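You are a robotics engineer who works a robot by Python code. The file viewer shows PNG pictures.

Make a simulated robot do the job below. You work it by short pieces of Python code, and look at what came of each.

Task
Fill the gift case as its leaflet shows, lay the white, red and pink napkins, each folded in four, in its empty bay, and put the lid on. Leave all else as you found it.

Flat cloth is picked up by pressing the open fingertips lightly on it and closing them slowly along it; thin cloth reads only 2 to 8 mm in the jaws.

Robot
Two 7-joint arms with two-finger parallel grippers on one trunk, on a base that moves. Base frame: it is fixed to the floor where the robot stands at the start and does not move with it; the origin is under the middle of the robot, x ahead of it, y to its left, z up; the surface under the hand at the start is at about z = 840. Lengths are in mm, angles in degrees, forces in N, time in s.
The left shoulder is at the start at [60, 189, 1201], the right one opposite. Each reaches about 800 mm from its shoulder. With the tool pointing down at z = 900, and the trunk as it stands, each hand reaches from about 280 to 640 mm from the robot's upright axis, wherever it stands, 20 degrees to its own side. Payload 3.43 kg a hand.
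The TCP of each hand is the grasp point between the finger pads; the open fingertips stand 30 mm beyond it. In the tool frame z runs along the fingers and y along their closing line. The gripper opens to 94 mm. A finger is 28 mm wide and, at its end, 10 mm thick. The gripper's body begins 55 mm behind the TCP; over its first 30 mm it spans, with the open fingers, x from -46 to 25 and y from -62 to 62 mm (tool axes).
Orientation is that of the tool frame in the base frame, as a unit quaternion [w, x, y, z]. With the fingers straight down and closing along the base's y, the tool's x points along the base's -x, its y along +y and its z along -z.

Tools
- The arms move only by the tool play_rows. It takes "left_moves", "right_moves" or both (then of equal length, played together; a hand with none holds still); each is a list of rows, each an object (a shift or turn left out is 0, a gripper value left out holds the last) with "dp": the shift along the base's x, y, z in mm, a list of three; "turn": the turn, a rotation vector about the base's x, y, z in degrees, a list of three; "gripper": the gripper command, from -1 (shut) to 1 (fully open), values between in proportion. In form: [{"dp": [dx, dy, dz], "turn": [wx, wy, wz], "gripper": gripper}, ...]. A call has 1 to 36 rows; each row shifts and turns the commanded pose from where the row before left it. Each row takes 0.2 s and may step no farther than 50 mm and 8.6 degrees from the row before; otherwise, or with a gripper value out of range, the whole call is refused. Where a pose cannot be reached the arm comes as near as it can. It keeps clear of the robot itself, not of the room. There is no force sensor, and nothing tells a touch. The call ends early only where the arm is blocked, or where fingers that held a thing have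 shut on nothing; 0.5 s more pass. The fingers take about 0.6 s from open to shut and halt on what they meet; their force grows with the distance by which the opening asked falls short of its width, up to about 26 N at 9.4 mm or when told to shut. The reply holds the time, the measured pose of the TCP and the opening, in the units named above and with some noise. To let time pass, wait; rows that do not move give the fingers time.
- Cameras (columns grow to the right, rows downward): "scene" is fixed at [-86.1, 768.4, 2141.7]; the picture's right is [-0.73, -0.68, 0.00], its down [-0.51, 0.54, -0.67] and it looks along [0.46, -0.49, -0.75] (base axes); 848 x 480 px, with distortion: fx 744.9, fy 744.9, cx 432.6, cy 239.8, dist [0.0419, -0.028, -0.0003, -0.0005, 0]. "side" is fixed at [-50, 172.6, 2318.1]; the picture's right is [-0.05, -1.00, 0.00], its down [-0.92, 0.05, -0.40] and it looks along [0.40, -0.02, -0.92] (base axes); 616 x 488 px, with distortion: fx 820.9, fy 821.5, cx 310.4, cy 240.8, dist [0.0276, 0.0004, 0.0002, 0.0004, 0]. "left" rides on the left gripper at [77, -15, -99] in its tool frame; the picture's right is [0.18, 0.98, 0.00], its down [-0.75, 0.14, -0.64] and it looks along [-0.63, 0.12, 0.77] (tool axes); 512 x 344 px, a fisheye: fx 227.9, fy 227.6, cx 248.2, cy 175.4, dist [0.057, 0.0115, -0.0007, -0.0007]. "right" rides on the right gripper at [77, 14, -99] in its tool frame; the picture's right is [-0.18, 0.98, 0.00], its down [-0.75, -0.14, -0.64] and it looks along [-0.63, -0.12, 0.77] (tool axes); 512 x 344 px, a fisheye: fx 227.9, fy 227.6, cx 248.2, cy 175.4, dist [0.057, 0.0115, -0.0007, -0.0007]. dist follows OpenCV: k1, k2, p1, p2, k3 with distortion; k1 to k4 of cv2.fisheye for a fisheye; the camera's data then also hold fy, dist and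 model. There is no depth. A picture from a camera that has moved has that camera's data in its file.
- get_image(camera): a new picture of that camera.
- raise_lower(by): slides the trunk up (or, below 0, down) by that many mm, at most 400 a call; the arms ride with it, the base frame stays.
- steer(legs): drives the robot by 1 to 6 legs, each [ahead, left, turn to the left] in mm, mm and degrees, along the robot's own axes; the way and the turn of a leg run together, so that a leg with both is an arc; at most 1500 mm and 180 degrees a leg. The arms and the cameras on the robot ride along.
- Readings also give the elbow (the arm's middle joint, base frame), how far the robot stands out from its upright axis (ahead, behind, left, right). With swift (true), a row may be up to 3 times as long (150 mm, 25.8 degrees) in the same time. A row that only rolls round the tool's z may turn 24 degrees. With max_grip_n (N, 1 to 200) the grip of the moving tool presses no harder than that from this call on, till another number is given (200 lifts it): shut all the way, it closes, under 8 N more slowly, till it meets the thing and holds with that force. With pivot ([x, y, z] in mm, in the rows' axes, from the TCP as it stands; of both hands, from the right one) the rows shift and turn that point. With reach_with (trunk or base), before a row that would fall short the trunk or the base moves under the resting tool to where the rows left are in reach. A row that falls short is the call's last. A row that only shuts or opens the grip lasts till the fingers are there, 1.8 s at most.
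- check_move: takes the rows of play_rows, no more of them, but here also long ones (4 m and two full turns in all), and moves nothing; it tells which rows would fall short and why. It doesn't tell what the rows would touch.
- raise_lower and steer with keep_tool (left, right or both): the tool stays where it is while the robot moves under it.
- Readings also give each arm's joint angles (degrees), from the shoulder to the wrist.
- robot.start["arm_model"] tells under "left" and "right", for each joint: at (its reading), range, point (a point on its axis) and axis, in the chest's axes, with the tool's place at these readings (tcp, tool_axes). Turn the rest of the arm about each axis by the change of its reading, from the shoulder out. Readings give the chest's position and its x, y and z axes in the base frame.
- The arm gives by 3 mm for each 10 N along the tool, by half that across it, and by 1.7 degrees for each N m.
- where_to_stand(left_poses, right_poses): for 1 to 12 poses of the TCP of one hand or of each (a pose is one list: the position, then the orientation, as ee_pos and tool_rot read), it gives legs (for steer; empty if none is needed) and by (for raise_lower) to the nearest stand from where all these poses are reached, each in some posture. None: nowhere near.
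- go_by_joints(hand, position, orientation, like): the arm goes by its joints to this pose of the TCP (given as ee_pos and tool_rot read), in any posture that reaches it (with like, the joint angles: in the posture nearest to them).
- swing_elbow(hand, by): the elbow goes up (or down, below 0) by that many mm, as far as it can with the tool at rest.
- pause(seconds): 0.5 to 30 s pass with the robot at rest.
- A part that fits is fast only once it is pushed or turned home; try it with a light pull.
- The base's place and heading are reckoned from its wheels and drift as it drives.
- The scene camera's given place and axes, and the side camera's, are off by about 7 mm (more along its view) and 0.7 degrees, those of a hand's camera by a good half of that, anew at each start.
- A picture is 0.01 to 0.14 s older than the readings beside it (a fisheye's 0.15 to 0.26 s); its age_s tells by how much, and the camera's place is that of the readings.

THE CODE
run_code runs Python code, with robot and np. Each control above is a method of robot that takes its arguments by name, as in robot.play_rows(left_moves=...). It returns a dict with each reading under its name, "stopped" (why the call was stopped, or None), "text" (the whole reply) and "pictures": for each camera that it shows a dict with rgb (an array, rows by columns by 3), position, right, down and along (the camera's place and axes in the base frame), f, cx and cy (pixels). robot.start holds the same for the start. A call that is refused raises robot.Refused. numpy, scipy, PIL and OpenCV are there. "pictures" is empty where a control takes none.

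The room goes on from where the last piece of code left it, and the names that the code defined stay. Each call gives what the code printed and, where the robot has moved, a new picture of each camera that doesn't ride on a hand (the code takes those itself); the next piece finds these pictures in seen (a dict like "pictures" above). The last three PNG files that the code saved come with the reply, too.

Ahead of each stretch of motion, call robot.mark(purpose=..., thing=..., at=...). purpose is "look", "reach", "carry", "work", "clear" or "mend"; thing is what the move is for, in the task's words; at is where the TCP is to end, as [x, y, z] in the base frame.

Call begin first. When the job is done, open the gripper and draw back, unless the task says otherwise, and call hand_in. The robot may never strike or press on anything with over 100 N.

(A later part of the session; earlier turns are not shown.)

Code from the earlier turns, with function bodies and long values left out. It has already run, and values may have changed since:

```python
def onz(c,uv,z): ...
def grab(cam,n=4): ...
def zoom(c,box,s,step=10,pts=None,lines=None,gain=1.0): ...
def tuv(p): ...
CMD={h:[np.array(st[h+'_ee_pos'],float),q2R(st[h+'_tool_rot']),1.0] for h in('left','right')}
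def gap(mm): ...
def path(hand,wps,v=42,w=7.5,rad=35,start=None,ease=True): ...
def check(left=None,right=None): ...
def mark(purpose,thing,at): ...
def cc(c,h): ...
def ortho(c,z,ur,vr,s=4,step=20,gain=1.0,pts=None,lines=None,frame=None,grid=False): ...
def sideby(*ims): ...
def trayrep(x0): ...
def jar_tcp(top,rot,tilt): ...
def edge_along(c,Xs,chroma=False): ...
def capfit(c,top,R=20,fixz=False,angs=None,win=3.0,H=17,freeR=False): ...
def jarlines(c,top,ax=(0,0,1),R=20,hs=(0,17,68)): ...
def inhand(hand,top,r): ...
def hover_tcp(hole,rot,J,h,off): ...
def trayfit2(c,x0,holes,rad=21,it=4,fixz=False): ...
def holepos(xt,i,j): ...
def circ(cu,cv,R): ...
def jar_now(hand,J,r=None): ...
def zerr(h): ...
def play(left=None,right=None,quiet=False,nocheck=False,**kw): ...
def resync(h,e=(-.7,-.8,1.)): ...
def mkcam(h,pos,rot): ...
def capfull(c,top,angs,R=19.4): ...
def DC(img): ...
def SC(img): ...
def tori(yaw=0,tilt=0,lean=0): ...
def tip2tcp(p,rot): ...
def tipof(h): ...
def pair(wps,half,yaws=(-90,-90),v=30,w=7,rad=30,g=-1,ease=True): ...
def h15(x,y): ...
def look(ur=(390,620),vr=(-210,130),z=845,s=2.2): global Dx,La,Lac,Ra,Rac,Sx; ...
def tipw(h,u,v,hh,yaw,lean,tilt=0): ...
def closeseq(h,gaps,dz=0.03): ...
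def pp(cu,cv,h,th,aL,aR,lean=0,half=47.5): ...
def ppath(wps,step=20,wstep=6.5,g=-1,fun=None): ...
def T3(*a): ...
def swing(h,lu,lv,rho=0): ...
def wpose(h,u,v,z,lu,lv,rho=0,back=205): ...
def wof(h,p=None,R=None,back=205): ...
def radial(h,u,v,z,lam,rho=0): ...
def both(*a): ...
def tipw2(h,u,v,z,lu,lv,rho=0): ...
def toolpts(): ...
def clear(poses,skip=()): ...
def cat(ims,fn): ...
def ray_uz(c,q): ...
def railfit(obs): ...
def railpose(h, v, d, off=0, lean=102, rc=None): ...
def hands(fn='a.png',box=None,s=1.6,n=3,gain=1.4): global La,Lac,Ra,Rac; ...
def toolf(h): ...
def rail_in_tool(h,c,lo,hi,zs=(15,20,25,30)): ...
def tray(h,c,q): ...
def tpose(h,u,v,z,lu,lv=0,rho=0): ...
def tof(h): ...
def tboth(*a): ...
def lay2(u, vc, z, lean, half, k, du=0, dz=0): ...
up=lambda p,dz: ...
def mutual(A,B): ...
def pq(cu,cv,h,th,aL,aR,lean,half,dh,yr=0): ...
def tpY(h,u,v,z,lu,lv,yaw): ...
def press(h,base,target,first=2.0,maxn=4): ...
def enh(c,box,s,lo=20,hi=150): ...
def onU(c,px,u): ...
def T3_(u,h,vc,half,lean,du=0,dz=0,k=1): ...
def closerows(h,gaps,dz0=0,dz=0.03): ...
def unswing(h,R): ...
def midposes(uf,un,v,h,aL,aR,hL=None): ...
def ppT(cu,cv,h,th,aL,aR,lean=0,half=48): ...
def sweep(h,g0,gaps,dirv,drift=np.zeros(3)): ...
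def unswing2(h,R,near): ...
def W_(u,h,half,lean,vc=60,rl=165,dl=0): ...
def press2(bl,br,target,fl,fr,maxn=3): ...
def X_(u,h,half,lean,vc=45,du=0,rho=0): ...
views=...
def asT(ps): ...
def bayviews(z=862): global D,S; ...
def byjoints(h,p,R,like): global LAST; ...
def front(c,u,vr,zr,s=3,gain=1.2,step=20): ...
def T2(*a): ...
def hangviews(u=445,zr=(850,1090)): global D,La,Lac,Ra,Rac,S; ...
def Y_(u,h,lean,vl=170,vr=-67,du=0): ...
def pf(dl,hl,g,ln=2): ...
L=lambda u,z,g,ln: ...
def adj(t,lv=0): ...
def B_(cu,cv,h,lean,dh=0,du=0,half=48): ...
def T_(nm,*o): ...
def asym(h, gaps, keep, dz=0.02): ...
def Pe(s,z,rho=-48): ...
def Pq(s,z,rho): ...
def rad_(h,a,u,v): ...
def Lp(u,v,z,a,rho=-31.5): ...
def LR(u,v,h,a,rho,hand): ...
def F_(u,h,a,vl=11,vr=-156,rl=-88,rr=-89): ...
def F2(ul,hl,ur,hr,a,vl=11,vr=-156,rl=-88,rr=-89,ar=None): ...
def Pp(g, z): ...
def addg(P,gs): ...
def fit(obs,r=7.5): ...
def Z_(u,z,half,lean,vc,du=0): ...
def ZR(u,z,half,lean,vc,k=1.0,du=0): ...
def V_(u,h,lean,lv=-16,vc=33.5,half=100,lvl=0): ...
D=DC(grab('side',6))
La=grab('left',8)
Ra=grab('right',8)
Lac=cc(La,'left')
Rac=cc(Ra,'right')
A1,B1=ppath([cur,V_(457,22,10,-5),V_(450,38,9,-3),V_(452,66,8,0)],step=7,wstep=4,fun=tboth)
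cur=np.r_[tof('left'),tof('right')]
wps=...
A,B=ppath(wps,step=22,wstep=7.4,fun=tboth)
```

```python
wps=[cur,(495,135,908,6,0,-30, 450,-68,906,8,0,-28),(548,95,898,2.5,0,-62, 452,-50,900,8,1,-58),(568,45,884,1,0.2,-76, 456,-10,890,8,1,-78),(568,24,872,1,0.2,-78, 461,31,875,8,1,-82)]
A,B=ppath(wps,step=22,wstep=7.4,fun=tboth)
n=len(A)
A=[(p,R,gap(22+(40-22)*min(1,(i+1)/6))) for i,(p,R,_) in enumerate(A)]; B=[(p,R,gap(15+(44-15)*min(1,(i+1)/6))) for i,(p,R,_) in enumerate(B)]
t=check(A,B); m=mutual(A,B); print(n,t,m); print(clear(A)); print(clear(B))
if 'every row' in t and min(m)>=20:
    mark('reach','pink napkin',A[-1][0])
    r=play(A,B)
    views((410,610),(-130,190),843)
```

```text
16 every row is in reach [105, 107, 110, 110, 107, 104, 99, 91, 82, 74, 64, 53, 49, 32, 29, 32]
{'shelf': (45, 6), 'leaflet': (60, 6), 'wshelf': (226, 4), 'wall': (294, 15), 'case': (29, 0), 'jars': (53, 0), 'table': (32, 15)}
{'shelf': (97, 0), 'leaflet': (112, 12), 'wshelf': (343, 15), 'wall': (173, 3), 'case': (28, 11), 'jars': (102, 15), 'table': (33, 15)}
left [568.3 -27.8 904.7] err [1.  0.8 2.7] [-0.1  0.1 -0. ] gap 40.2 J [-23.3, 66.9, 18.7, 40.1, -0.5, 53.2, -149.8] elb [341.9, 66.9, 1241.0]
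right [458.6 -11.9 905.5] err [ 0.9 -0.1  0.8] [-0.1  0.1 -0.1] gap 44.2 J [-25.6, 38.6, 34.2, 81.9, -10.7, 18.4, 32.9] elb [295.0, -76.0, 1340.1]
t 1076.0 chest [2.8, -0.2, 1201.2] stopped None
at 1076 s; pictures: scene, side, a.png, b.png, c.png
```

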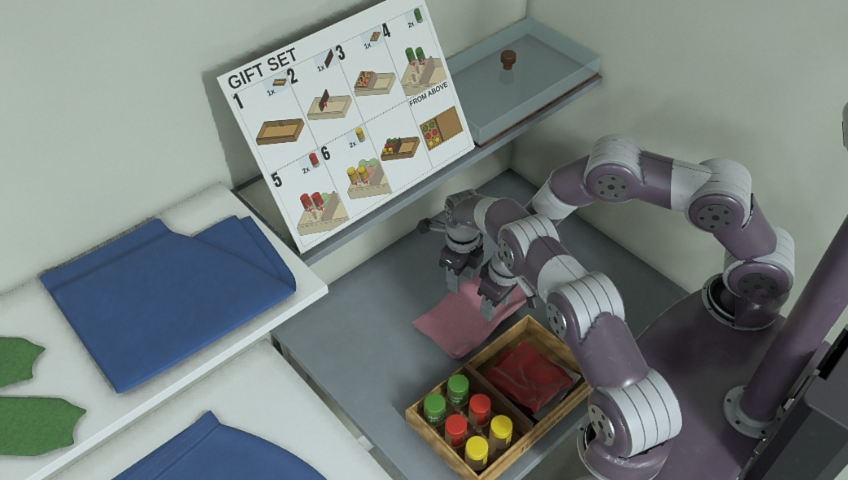

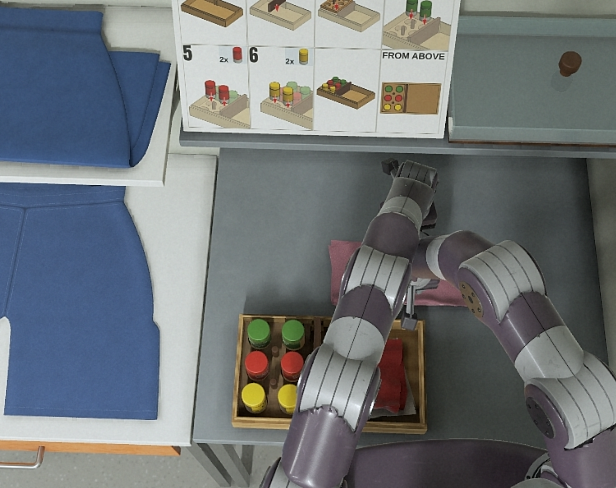

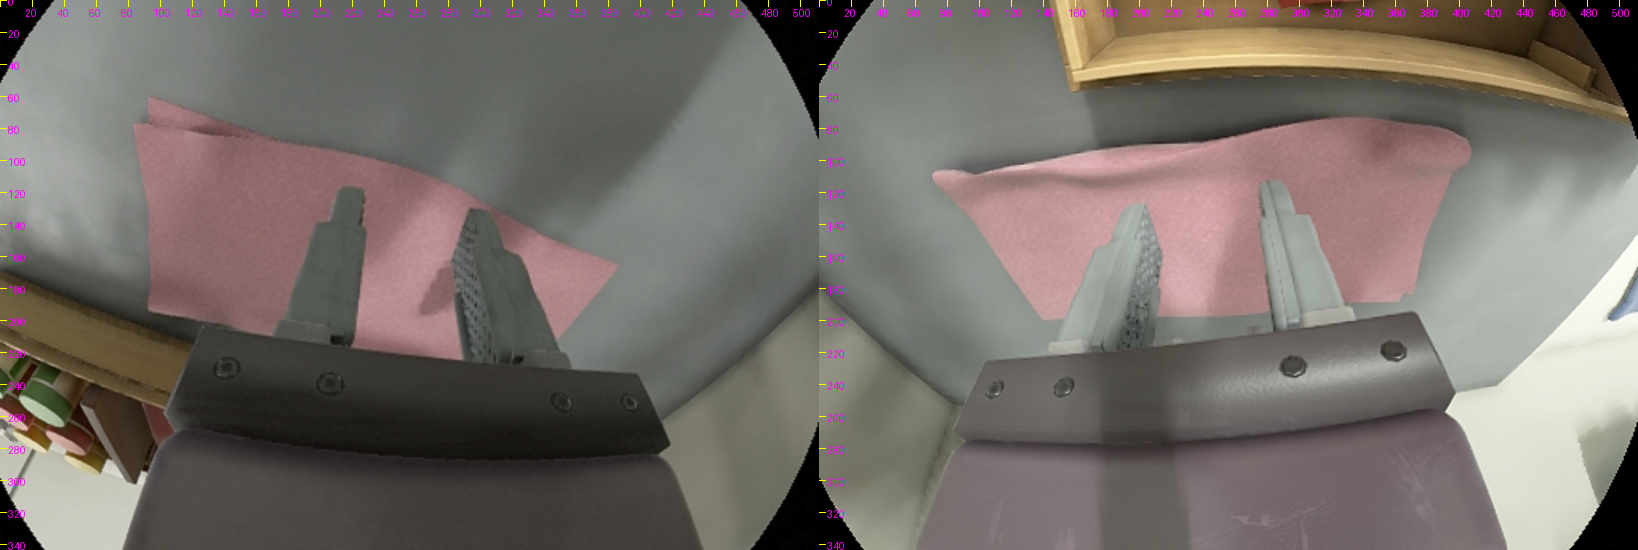

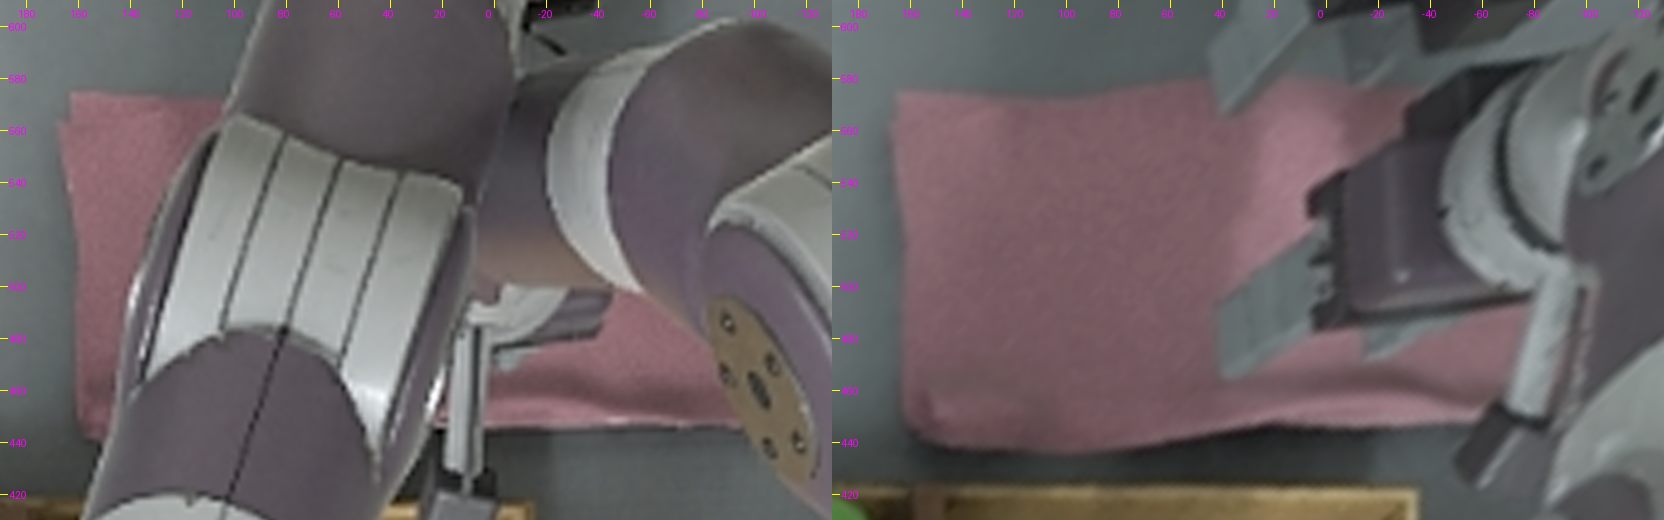

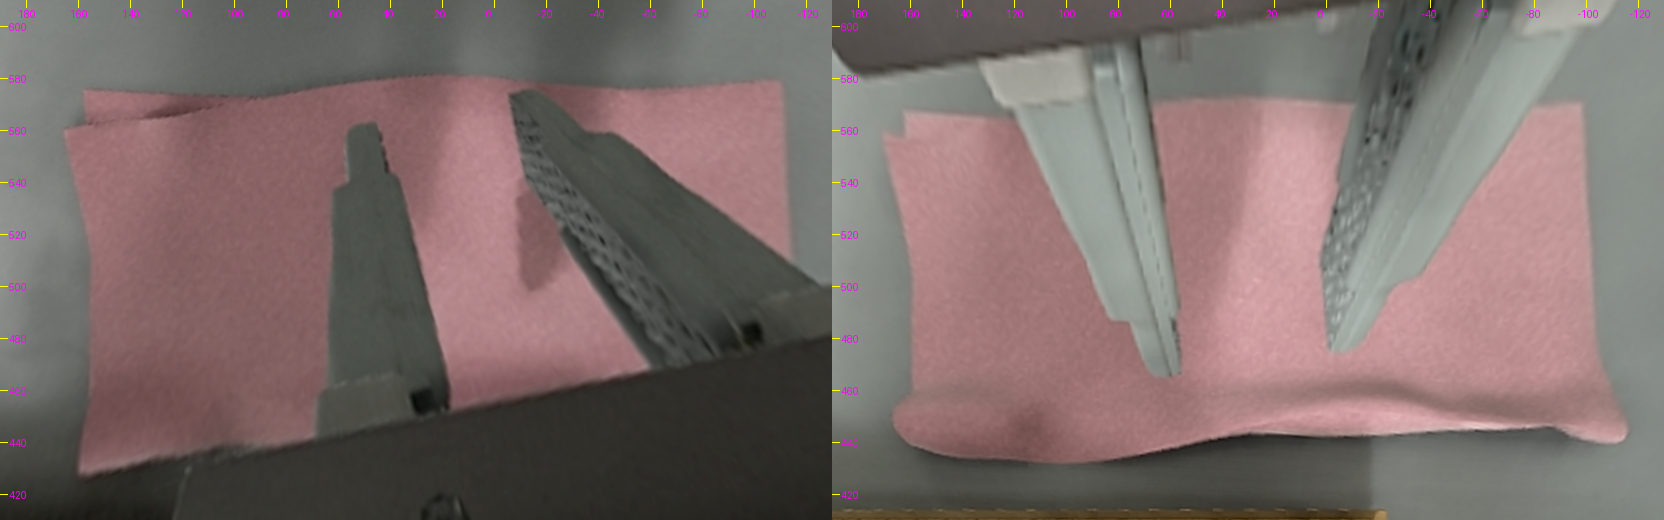

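```python
La=grab('left',8); Lac=cc(La,'left')
cat([zoom(Lac,(70,45,400,190),5,step=10,gain=1.4)],'c.png')
print(zerr('left'),zerr('right'))
```

```text
2.7047519062956553 0.7965122510689753
at 1076 s; pictures: c.png
```

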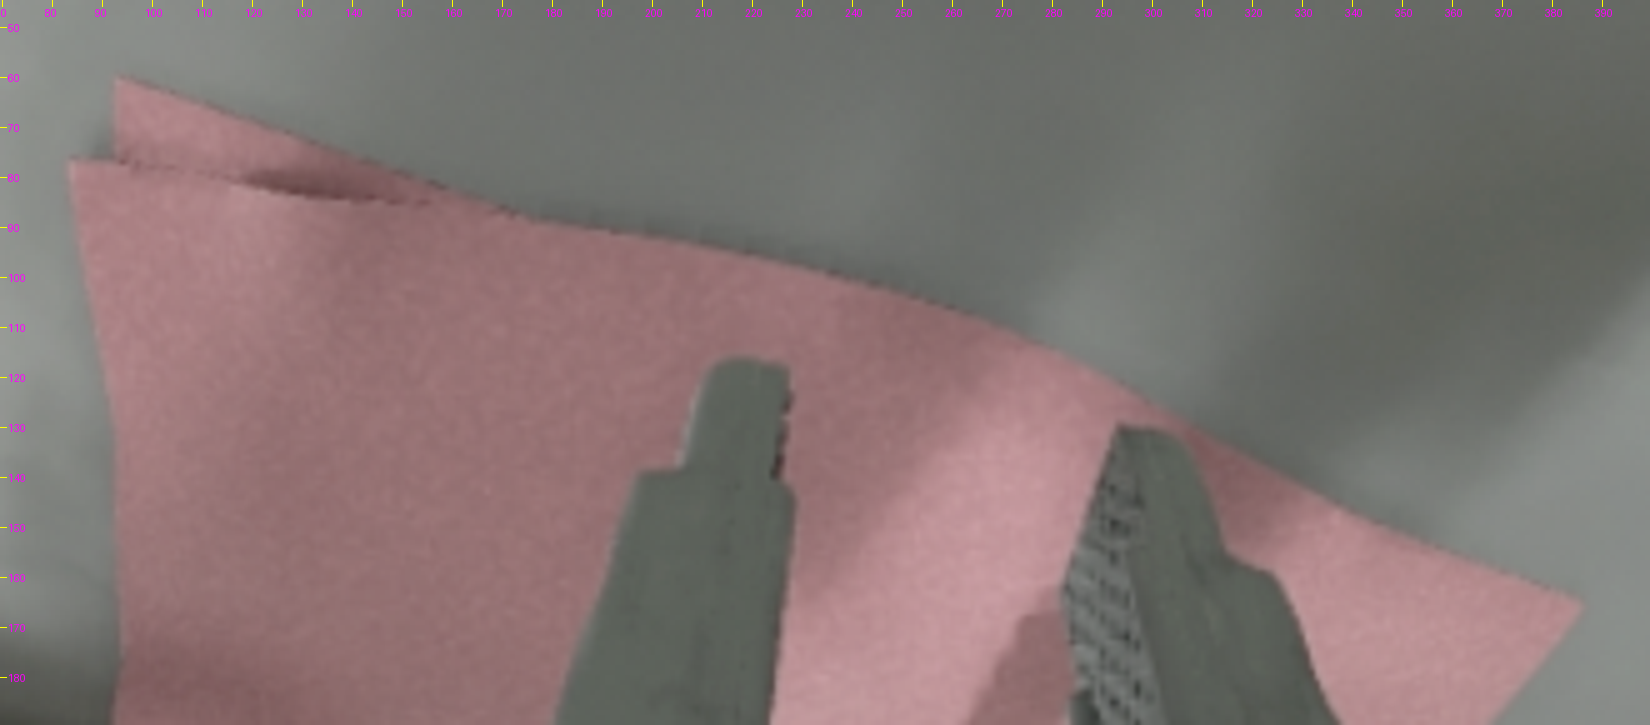

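```python
cur=np.r_[tof('left'),tof('right')]
wps=[cur,(560,25,856,1,0.2,-78, 459,28,873,9,1,-82),(559,25,847,1,0.2,-78, 458,27,871,9,1,-82)]
A,B=ppath(wps,step=8,wstep=7.4,fun=tboth)
A=[(p,R,gap(44)) for p,R,_ in A]; B=[(p,R,gap(44)) for p,R,_ in B]
t=check(A,B); m=mutual(A,B); print(t,m)
assert 'every row' in t and min(m)>=17
mark('reach','pink napkin',A[-1][0])
r=play(A,B)
bl=zerr('left'); print(bl)
```

```text
every row is in reach [31, 29, 27, 25, 25]
left [560.  -26.4 880.3] err [1.6 0.4 3.3] [-0.1  0.1 -0. ] gap 44.2 J [-23.5, 69.8, 16.6, 43.7, -0.5, 49.0, -149.6] elb [343.9, 64.9, 1235.0]
right [455.4 -15.5 901.7] err [1.6 0.  1.1] [-0.1  0.1 -0.1] gap 44.2 J [-25.6, 37.4, 37.5, 81.2, -13.6, 16.2, 35.6] elb [293.1, -77.0, 1339.1]
t 1077.3 chest [2.7, -0.3, 1203.9] stopped None
3.3047519062954507
at 1077 s; pictures: scene, side
```

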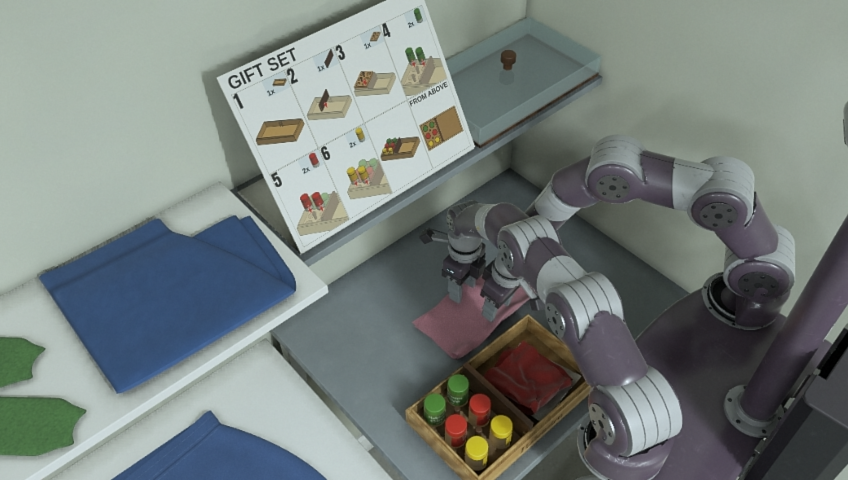

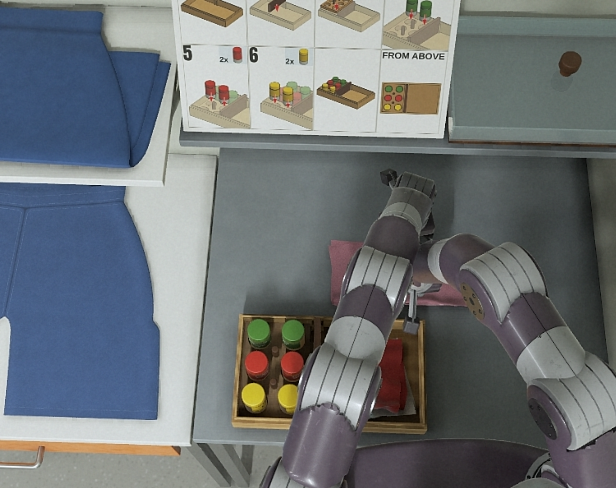

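```python
press('left',3.1,1.5,first=5.5,maxn=4)
r=play(closerows('left',[40.5,37,33.5,30,26.5,23]),None,max_grip_n=25)
La=grab('left',6); Lac=cc(La,'left'); Ra=grab('right',6); Rac=cc(Ra,'right')
cat([zoom(Lac,(150,60,370,200),6,step=10,gain=1.4)],'c.png')
cat([zoom(Lac,(0,0,512,344),1.6,step=20,gain=1.3),zoom(Rac,(0,0,512,344),1.6,step=20,gain=1.3)],'a.png')
```

```text
left cmd 871.5 rep 875.2 over 0.6
left cmd 870.5 rep 875.1 over 1.53
left [559.8 -26.9 875. ] err [ 1.4 -0.1  4.7] [-0.1  0.1  0.1] gap 21.9 J [-23.6, 70.8, 16.4, 43.0, -0.6, 48.9, -149.4] elb [344.1, 65.0, 1230.0]
right [455.4 -15.4 901.9] err [1.6 0.1 1.3] [-0.1  0.1 -0.1] gap 44.2 J [-25.6, 37.4, 37.4, 81.1, -13.5, 16.3, 35.6] elb [293.1, -77.0, 1339.1]
t 1080.7 chest [2.5, -0.3, 1203.9] stopped None
at 1081 s; pictures: scene, side, c.png, a.png
```

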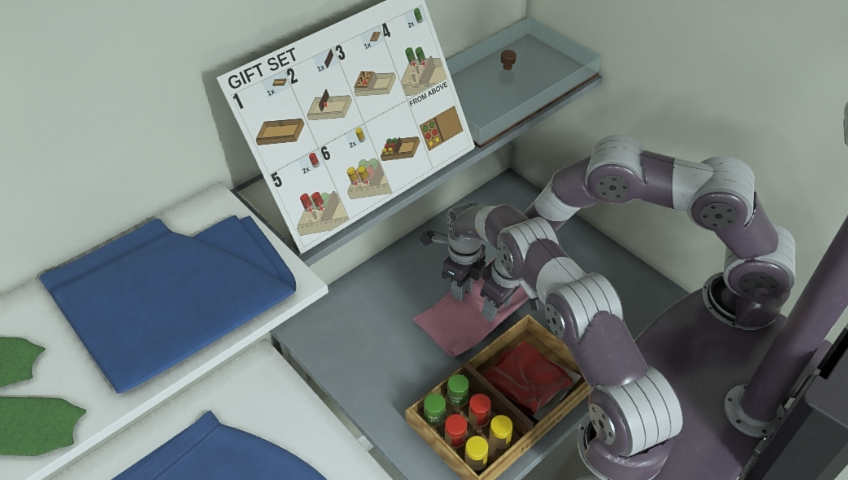

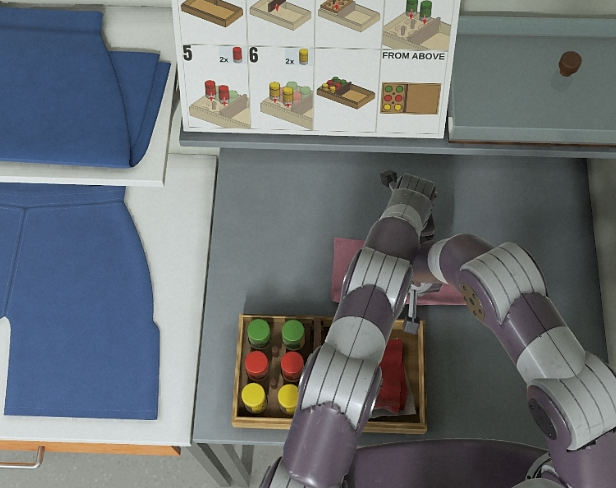

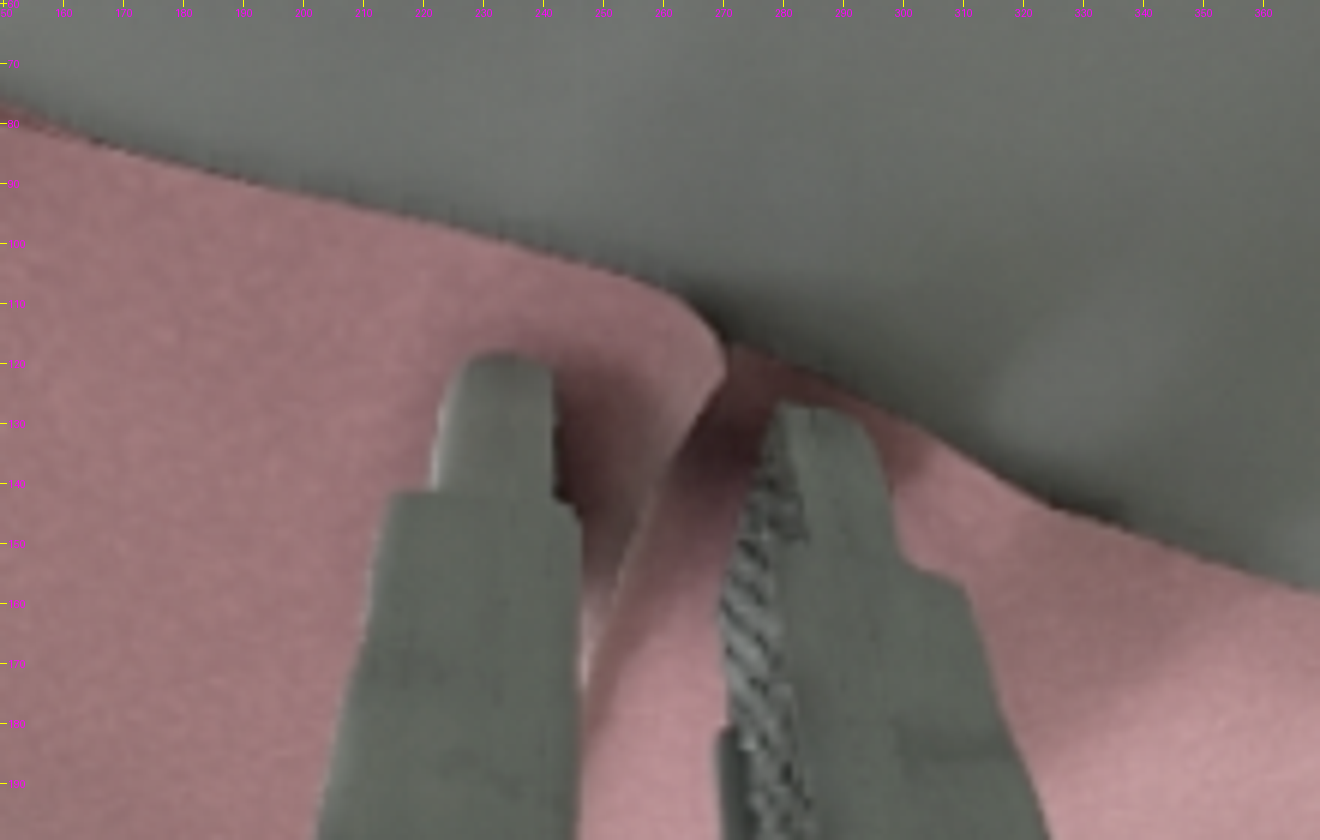

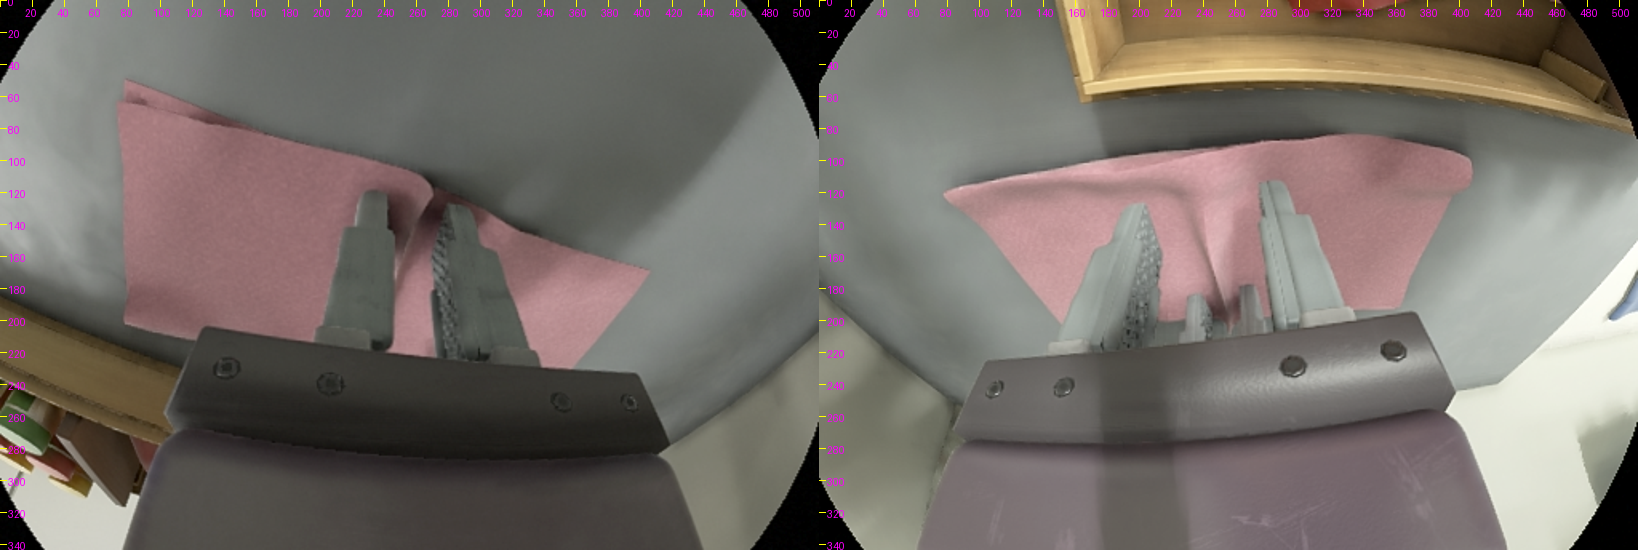

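```python
cat([ortho(Lac,843,(410,610),(-130,190),s=2.6,gain=1.2),ortho(Rac,843,(410,610),(-130,190),s=2.6,gain=1.2)],'c.png')
cat([zoom(Lac,(65,40,175,110),7,step=5,gain=1.5),zoom(Lac,(310,125,420,195),7,step=5,gain=1.3)],'a.png')
for nm,q in (('bottom',(78.5,49.5)),('top',(73.5,63.5)),('right',(406,168.5)),('fold left',(78,202))): print(nm,tuv(onz(Lac,q,843)).round(1))
```

```text
bottom [582.4 150.6 843. ]
top [572.7 153.7 843. ]
right [587.2 -98.9 843. ]
fold left [437.7 158.9 843. ]
at 1081 s; pictures: c.png, a.png
```

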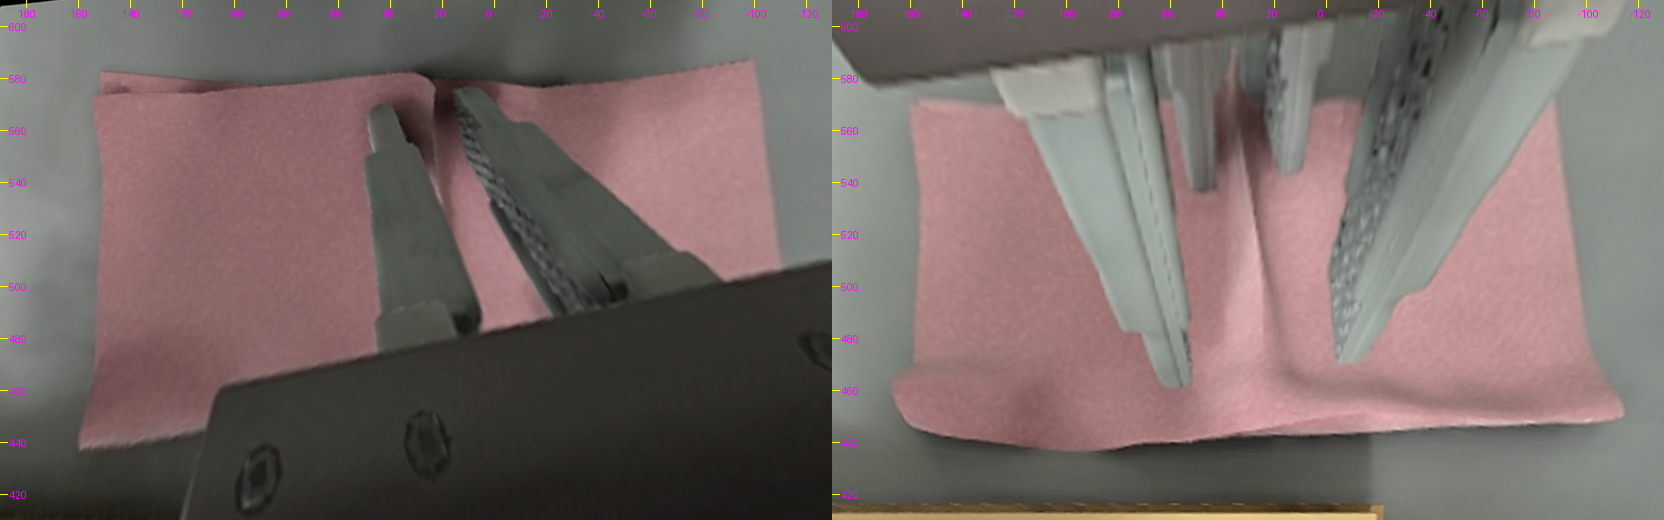

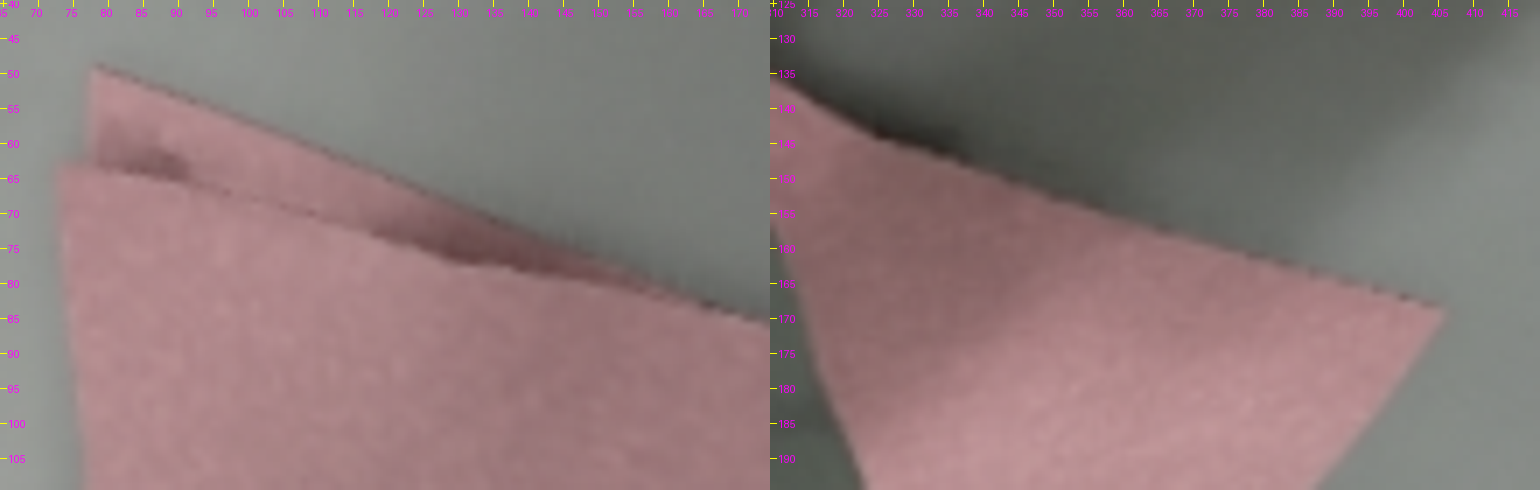

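```python
La=grab('left',12); Lac=cc(La,'left'); Ra=grab('right',12); Rac=cc(Ra,'right')
cat([enh(Lac,(235,90,345,165),10,20,170),enh(Rac,(205,150,290,215),8,60,230)],'c.png')
S=SC(grab('scene',8))
cat([zoom(S,(430,265,500,325),12,step=5,gain=1.3)],'a.png')
```

```text
at 1081 s; pictures: c.png, a.png
```

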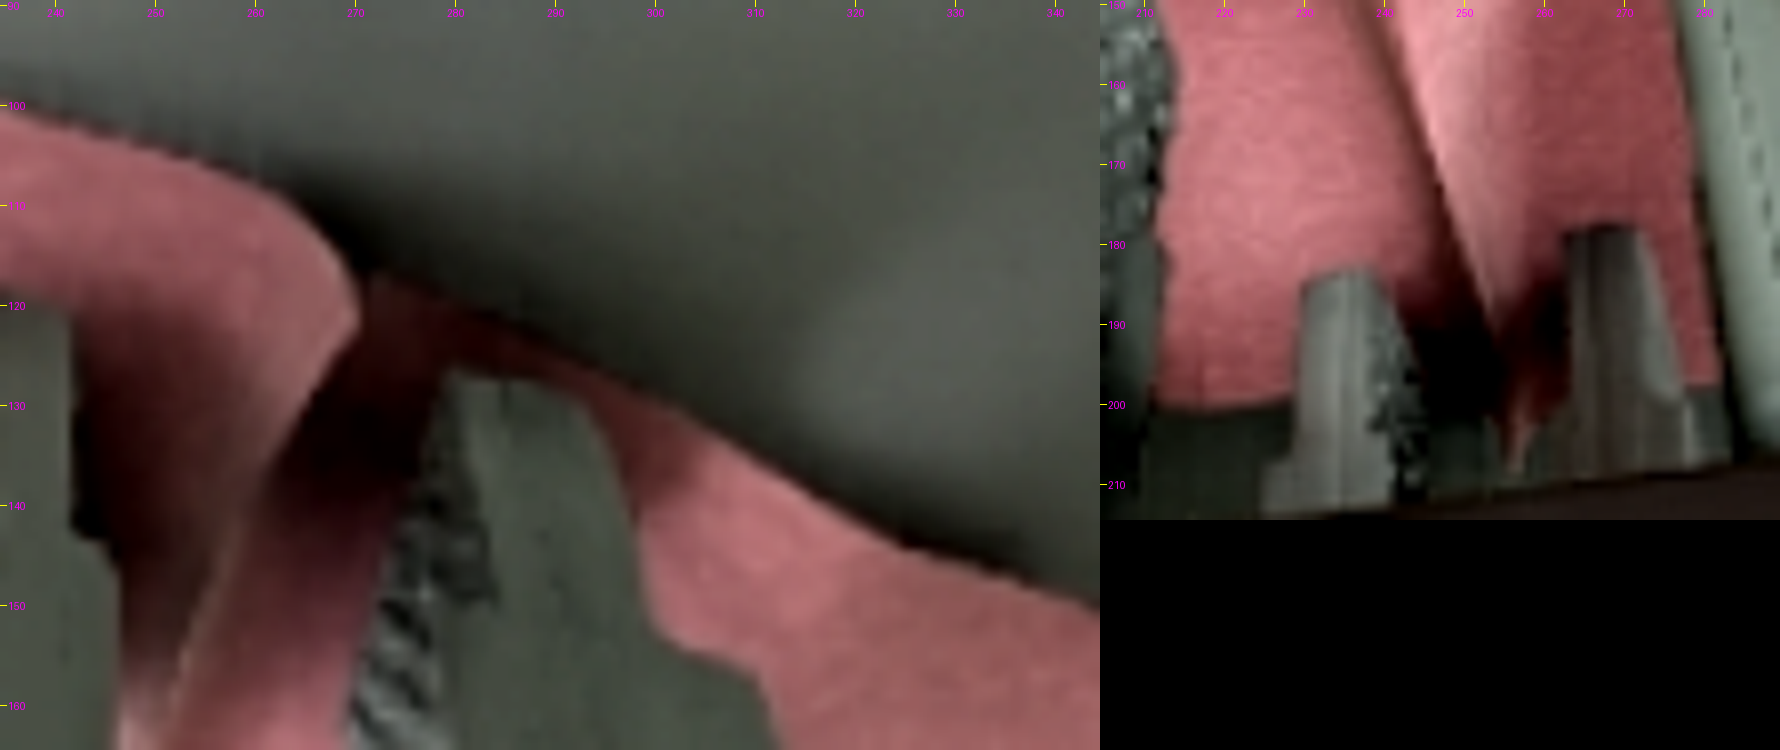

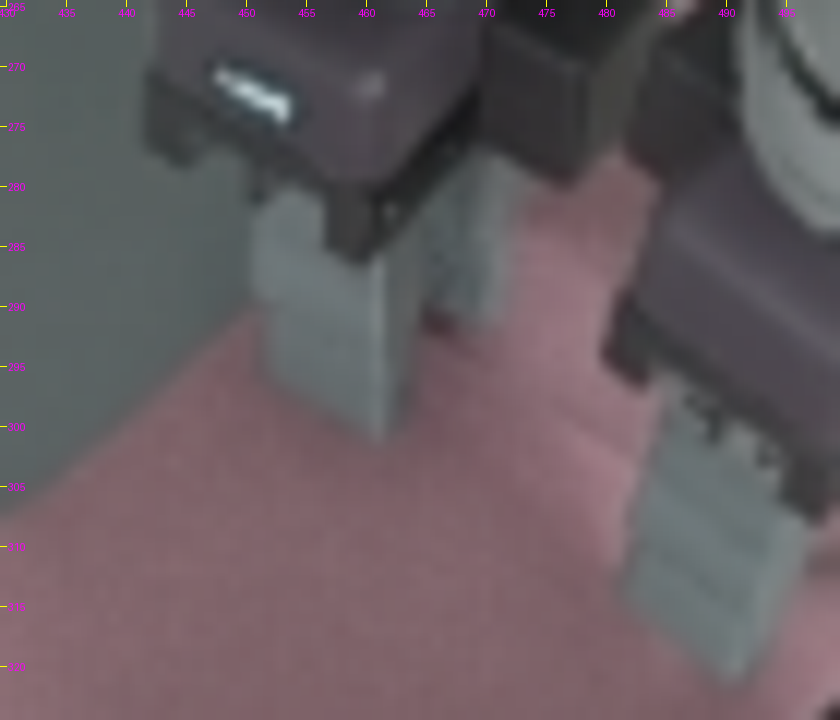

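```python
r=play(closerows('left',[19,15.5,12,-1]),None,max_grip_n=25)
La=grab('left',8); Lac=cc(La,'left'); Ra=grab('right',8); Rac=cc(Ra,'right')
cat([ortho(Lac,843,(410,610),(-130,190),s=2.6,gain=1.2),ortho(Rac,843,(410,610),(-130,190),s=2.6,gain=1.2)],'b.png')
cat([enh(Lac,(215,85,345,170),8,20,170),enh(Rac,(205,130,290,215),8,60,230)],'c.png')
```

```text
left [559.6 -26.2 875. ] err [1.2 0.6 4.8] [-0. -0. -0.] gap 2.2 J [-23.5, 70.6, 16.6, 43.2, -0.7, 48.5, -149.3] elb [344.1, 65.0, 1230.0]
right [455.4 -15.3 901.9] err [1.6 0.2 1.3] [-0.1  0.1 -0.1] gap 44.2 J [-25.6, 37.4, 37.4, 81.1, -13.6, 16.3, 35.6] elb [293.1, -77.0, 1339.1]
t 1087.1 chest [2.4, -0.3, 1203.9] stopped None
at 1087 s; pictures: scene, side, b.png, c.png
```

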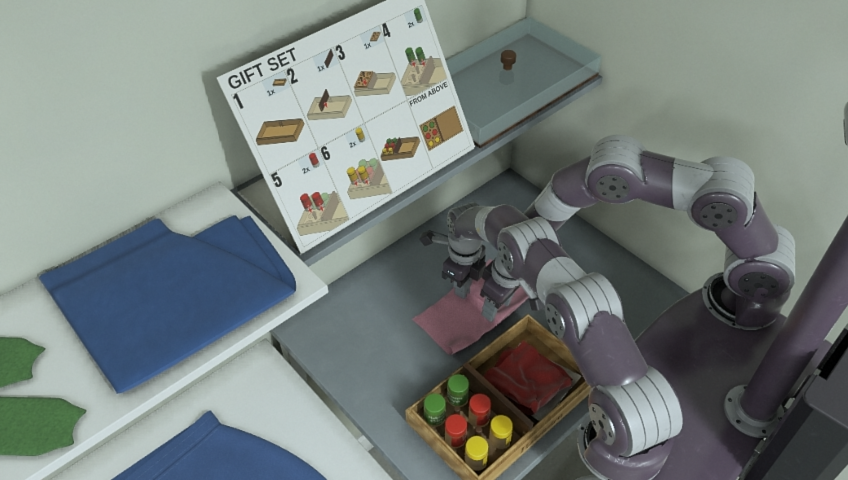

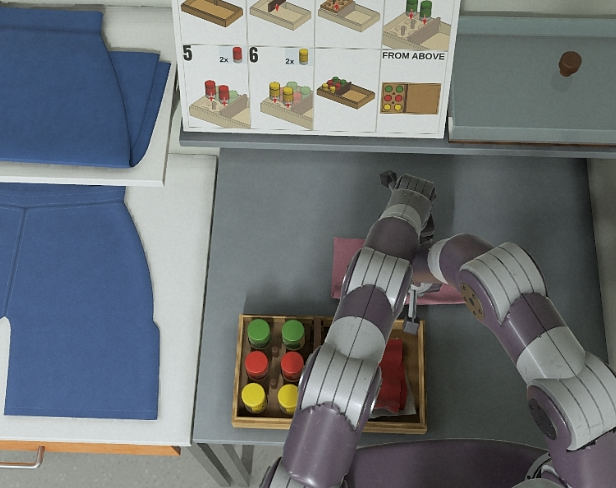

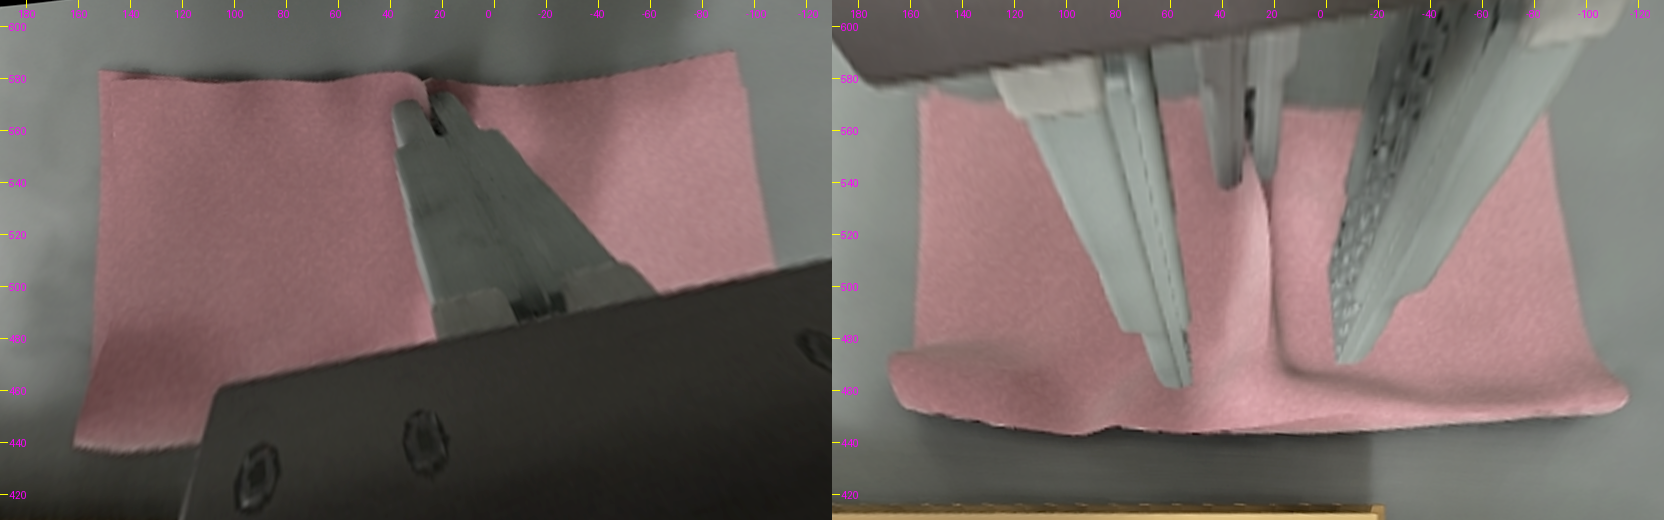

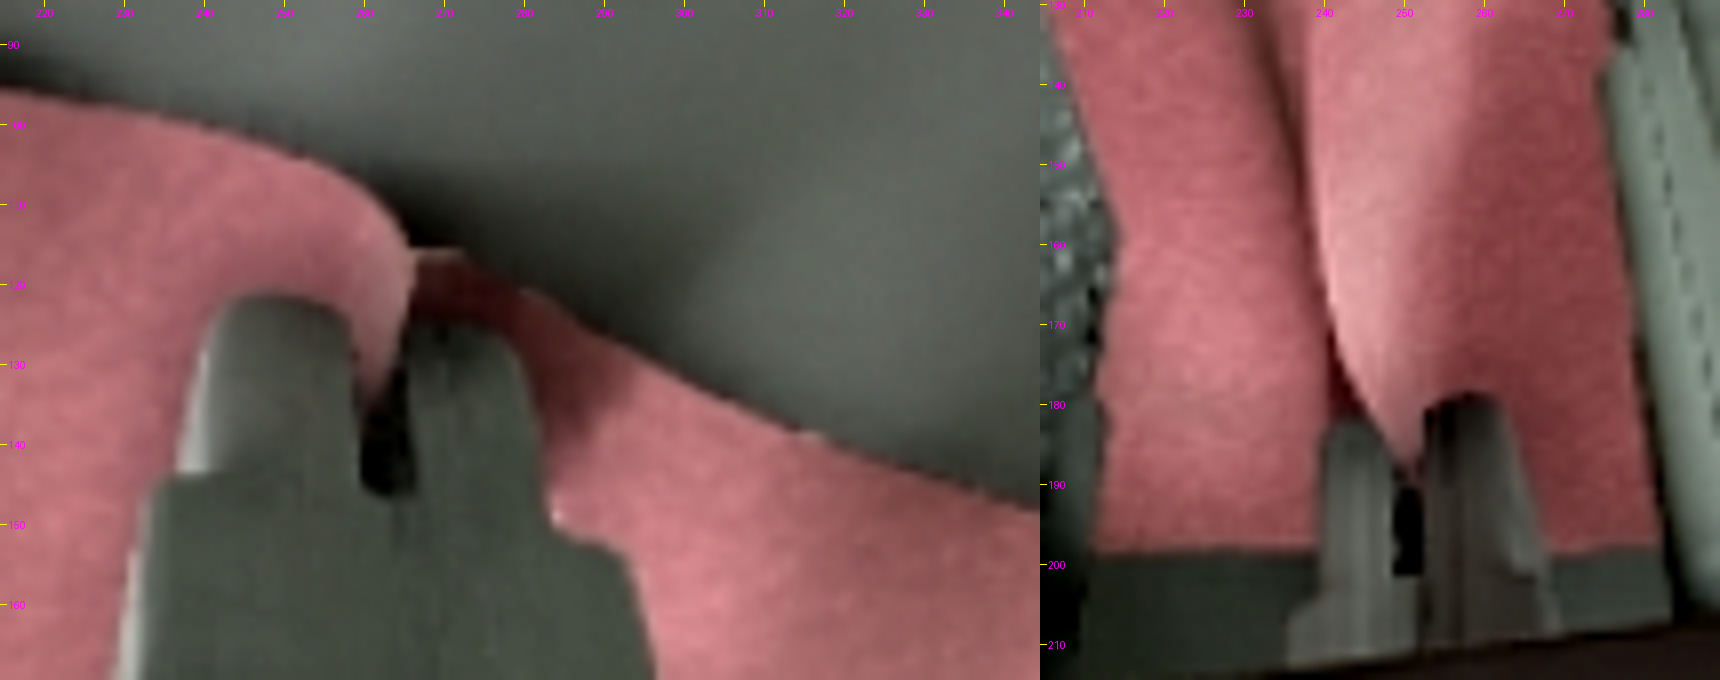

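```python
p,R=tpose('right',457,27,846,9,1,-82)
B=path('right',[(p,R,gap(44))],v=9) if False else None
c0=CMD['right'][0].copy()
B=[(c0+(p-c0)*f,R,gap(44)) for f in (0.25,0.6,0.85,1.0)]
t=check(None,B); m=mutual([CMD['left']],B); print(t,m,clear(B))
assert 'every row' in t and min(m)>=17
mark('reach','pink napkin',p)
r=play(None,B,max_grip_n=25)
br=zerr('right'); print(br)
press('right',min(br,1.3),1.4,first=5.0,maxn=4)
Ra=grab('right',6); Rac=cc(Ra,'right')
cat([zoom(Rac,(130,70,370,220),5,step=10,gain=1.1)],'c.png')
```

```text
every row is in reach [25, 27, 29, 29] {'shelf': (121, 0), 'leaflet': (131, 0), 'wshelf': (351, 0), 'wall': (301, 3), 'case': (26, 3), 'jars': (97, 3), 'table': (4, 3)}
left [559.6 -26.2 875. ] err [1.2 0.6 4.8] [-0. -0. -0.] gap 2.2 J [-23.6, 70.6, 16.6, 43.3, -0.7, 48.5, -149.3] elb [344.1, 65.0, 1230.0]
right [454.  -15.1 877.1] err [1.2 0.3 1.5] [-0.1  0.1 -0.1] gap 44.2 J [-25.7, 40.9, 38.7, 78.5, -15.5, 14.2, 37.8] elb [300.2, -72.9, 1318.9]
t 1088.2 chest [2.4, -0.2, 1203.9] stopped None
1.4739001605742033
right cmd 870.6 rep 871.6 over -0.33
right cmd 868.8 rep 871.6 over 1.47
at 1089 s; pictures: scene, side, c.png
```

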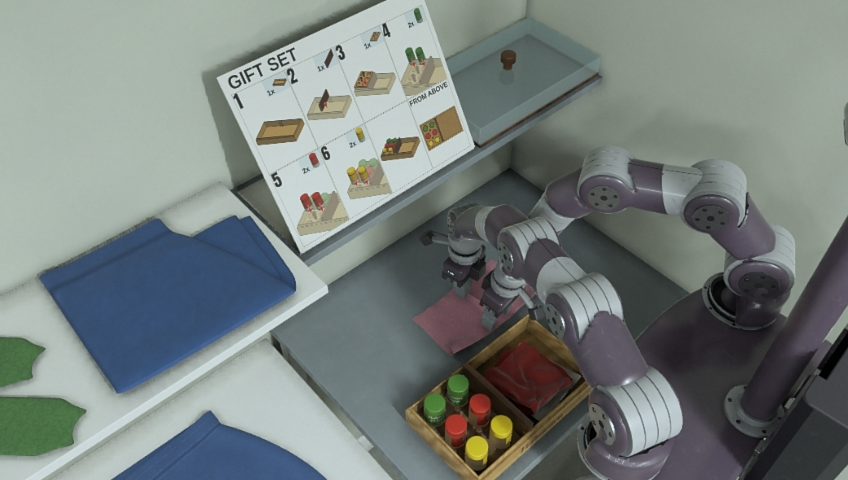

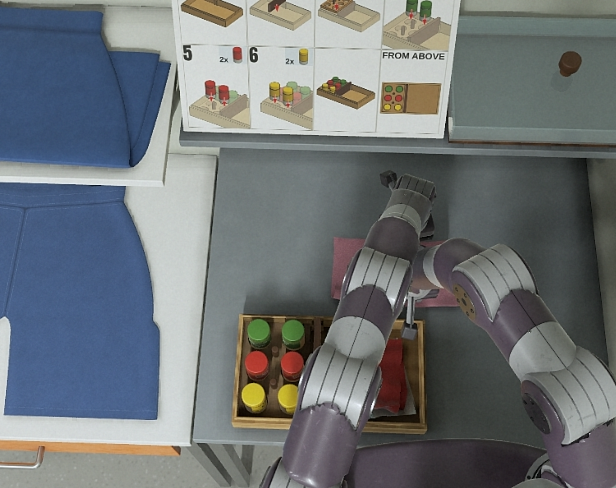

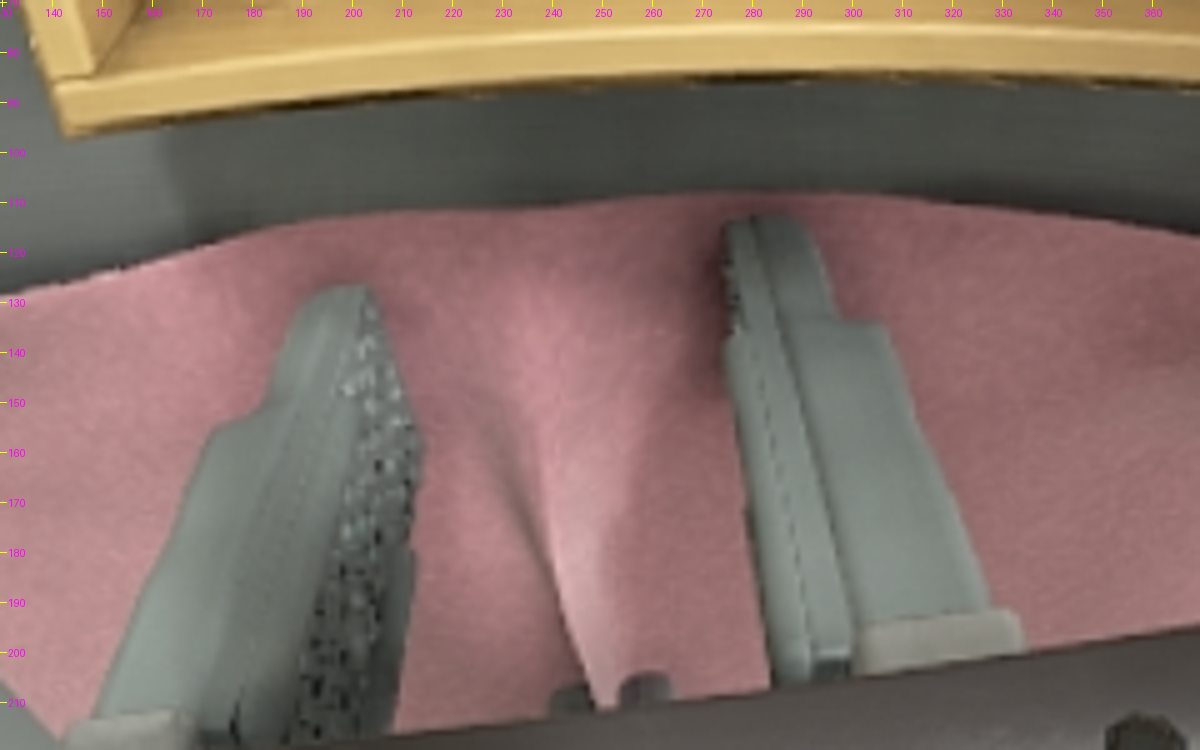

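```python
r=play(None,closerows('right',[40.5,37,33.5,30,26.5,23]),max_grip_n=25)
Ra=grab('right',6); Rac=cc(Ra,'right'); La=grab('left',6); Lac=cc(La,'left')
cat([zoom(Rac,(130,70,370,220),5,step=10,gain=1.1)],'c.png')
cat([ortho(Lac,843,(410,610),(-130,190),s=2.6,gain=1.2),ortho(Rac,843,(410,610),(-130,190),s=2.6,gain=1.2)],'b.png')
```

```text
left [559.5 -26.3 875. ] err [1.1 0.5 4.8] [-0.  -0.   0.1] gap 2.2 J [-23.5, 70.6, 16.6, 43.2, -0.6, 48.6, -149.3] elb [344.1, 65.0, 1230.0]
right [454.7 -14.7 871.5] err [1.9 0.7 2.8] [ 0.2  0.1 -0. ] gap 21.8 J [-25.6, 42.0, 38.6, 77.8, -15.2, 13.7, 37.5] elb [301.9, -73.0, 1313.9]
t 1096.3 chest [2.2, -0.3, 1203.9] stopped None
at 1096 s; pictures: scene, side, c.png, b.png
```

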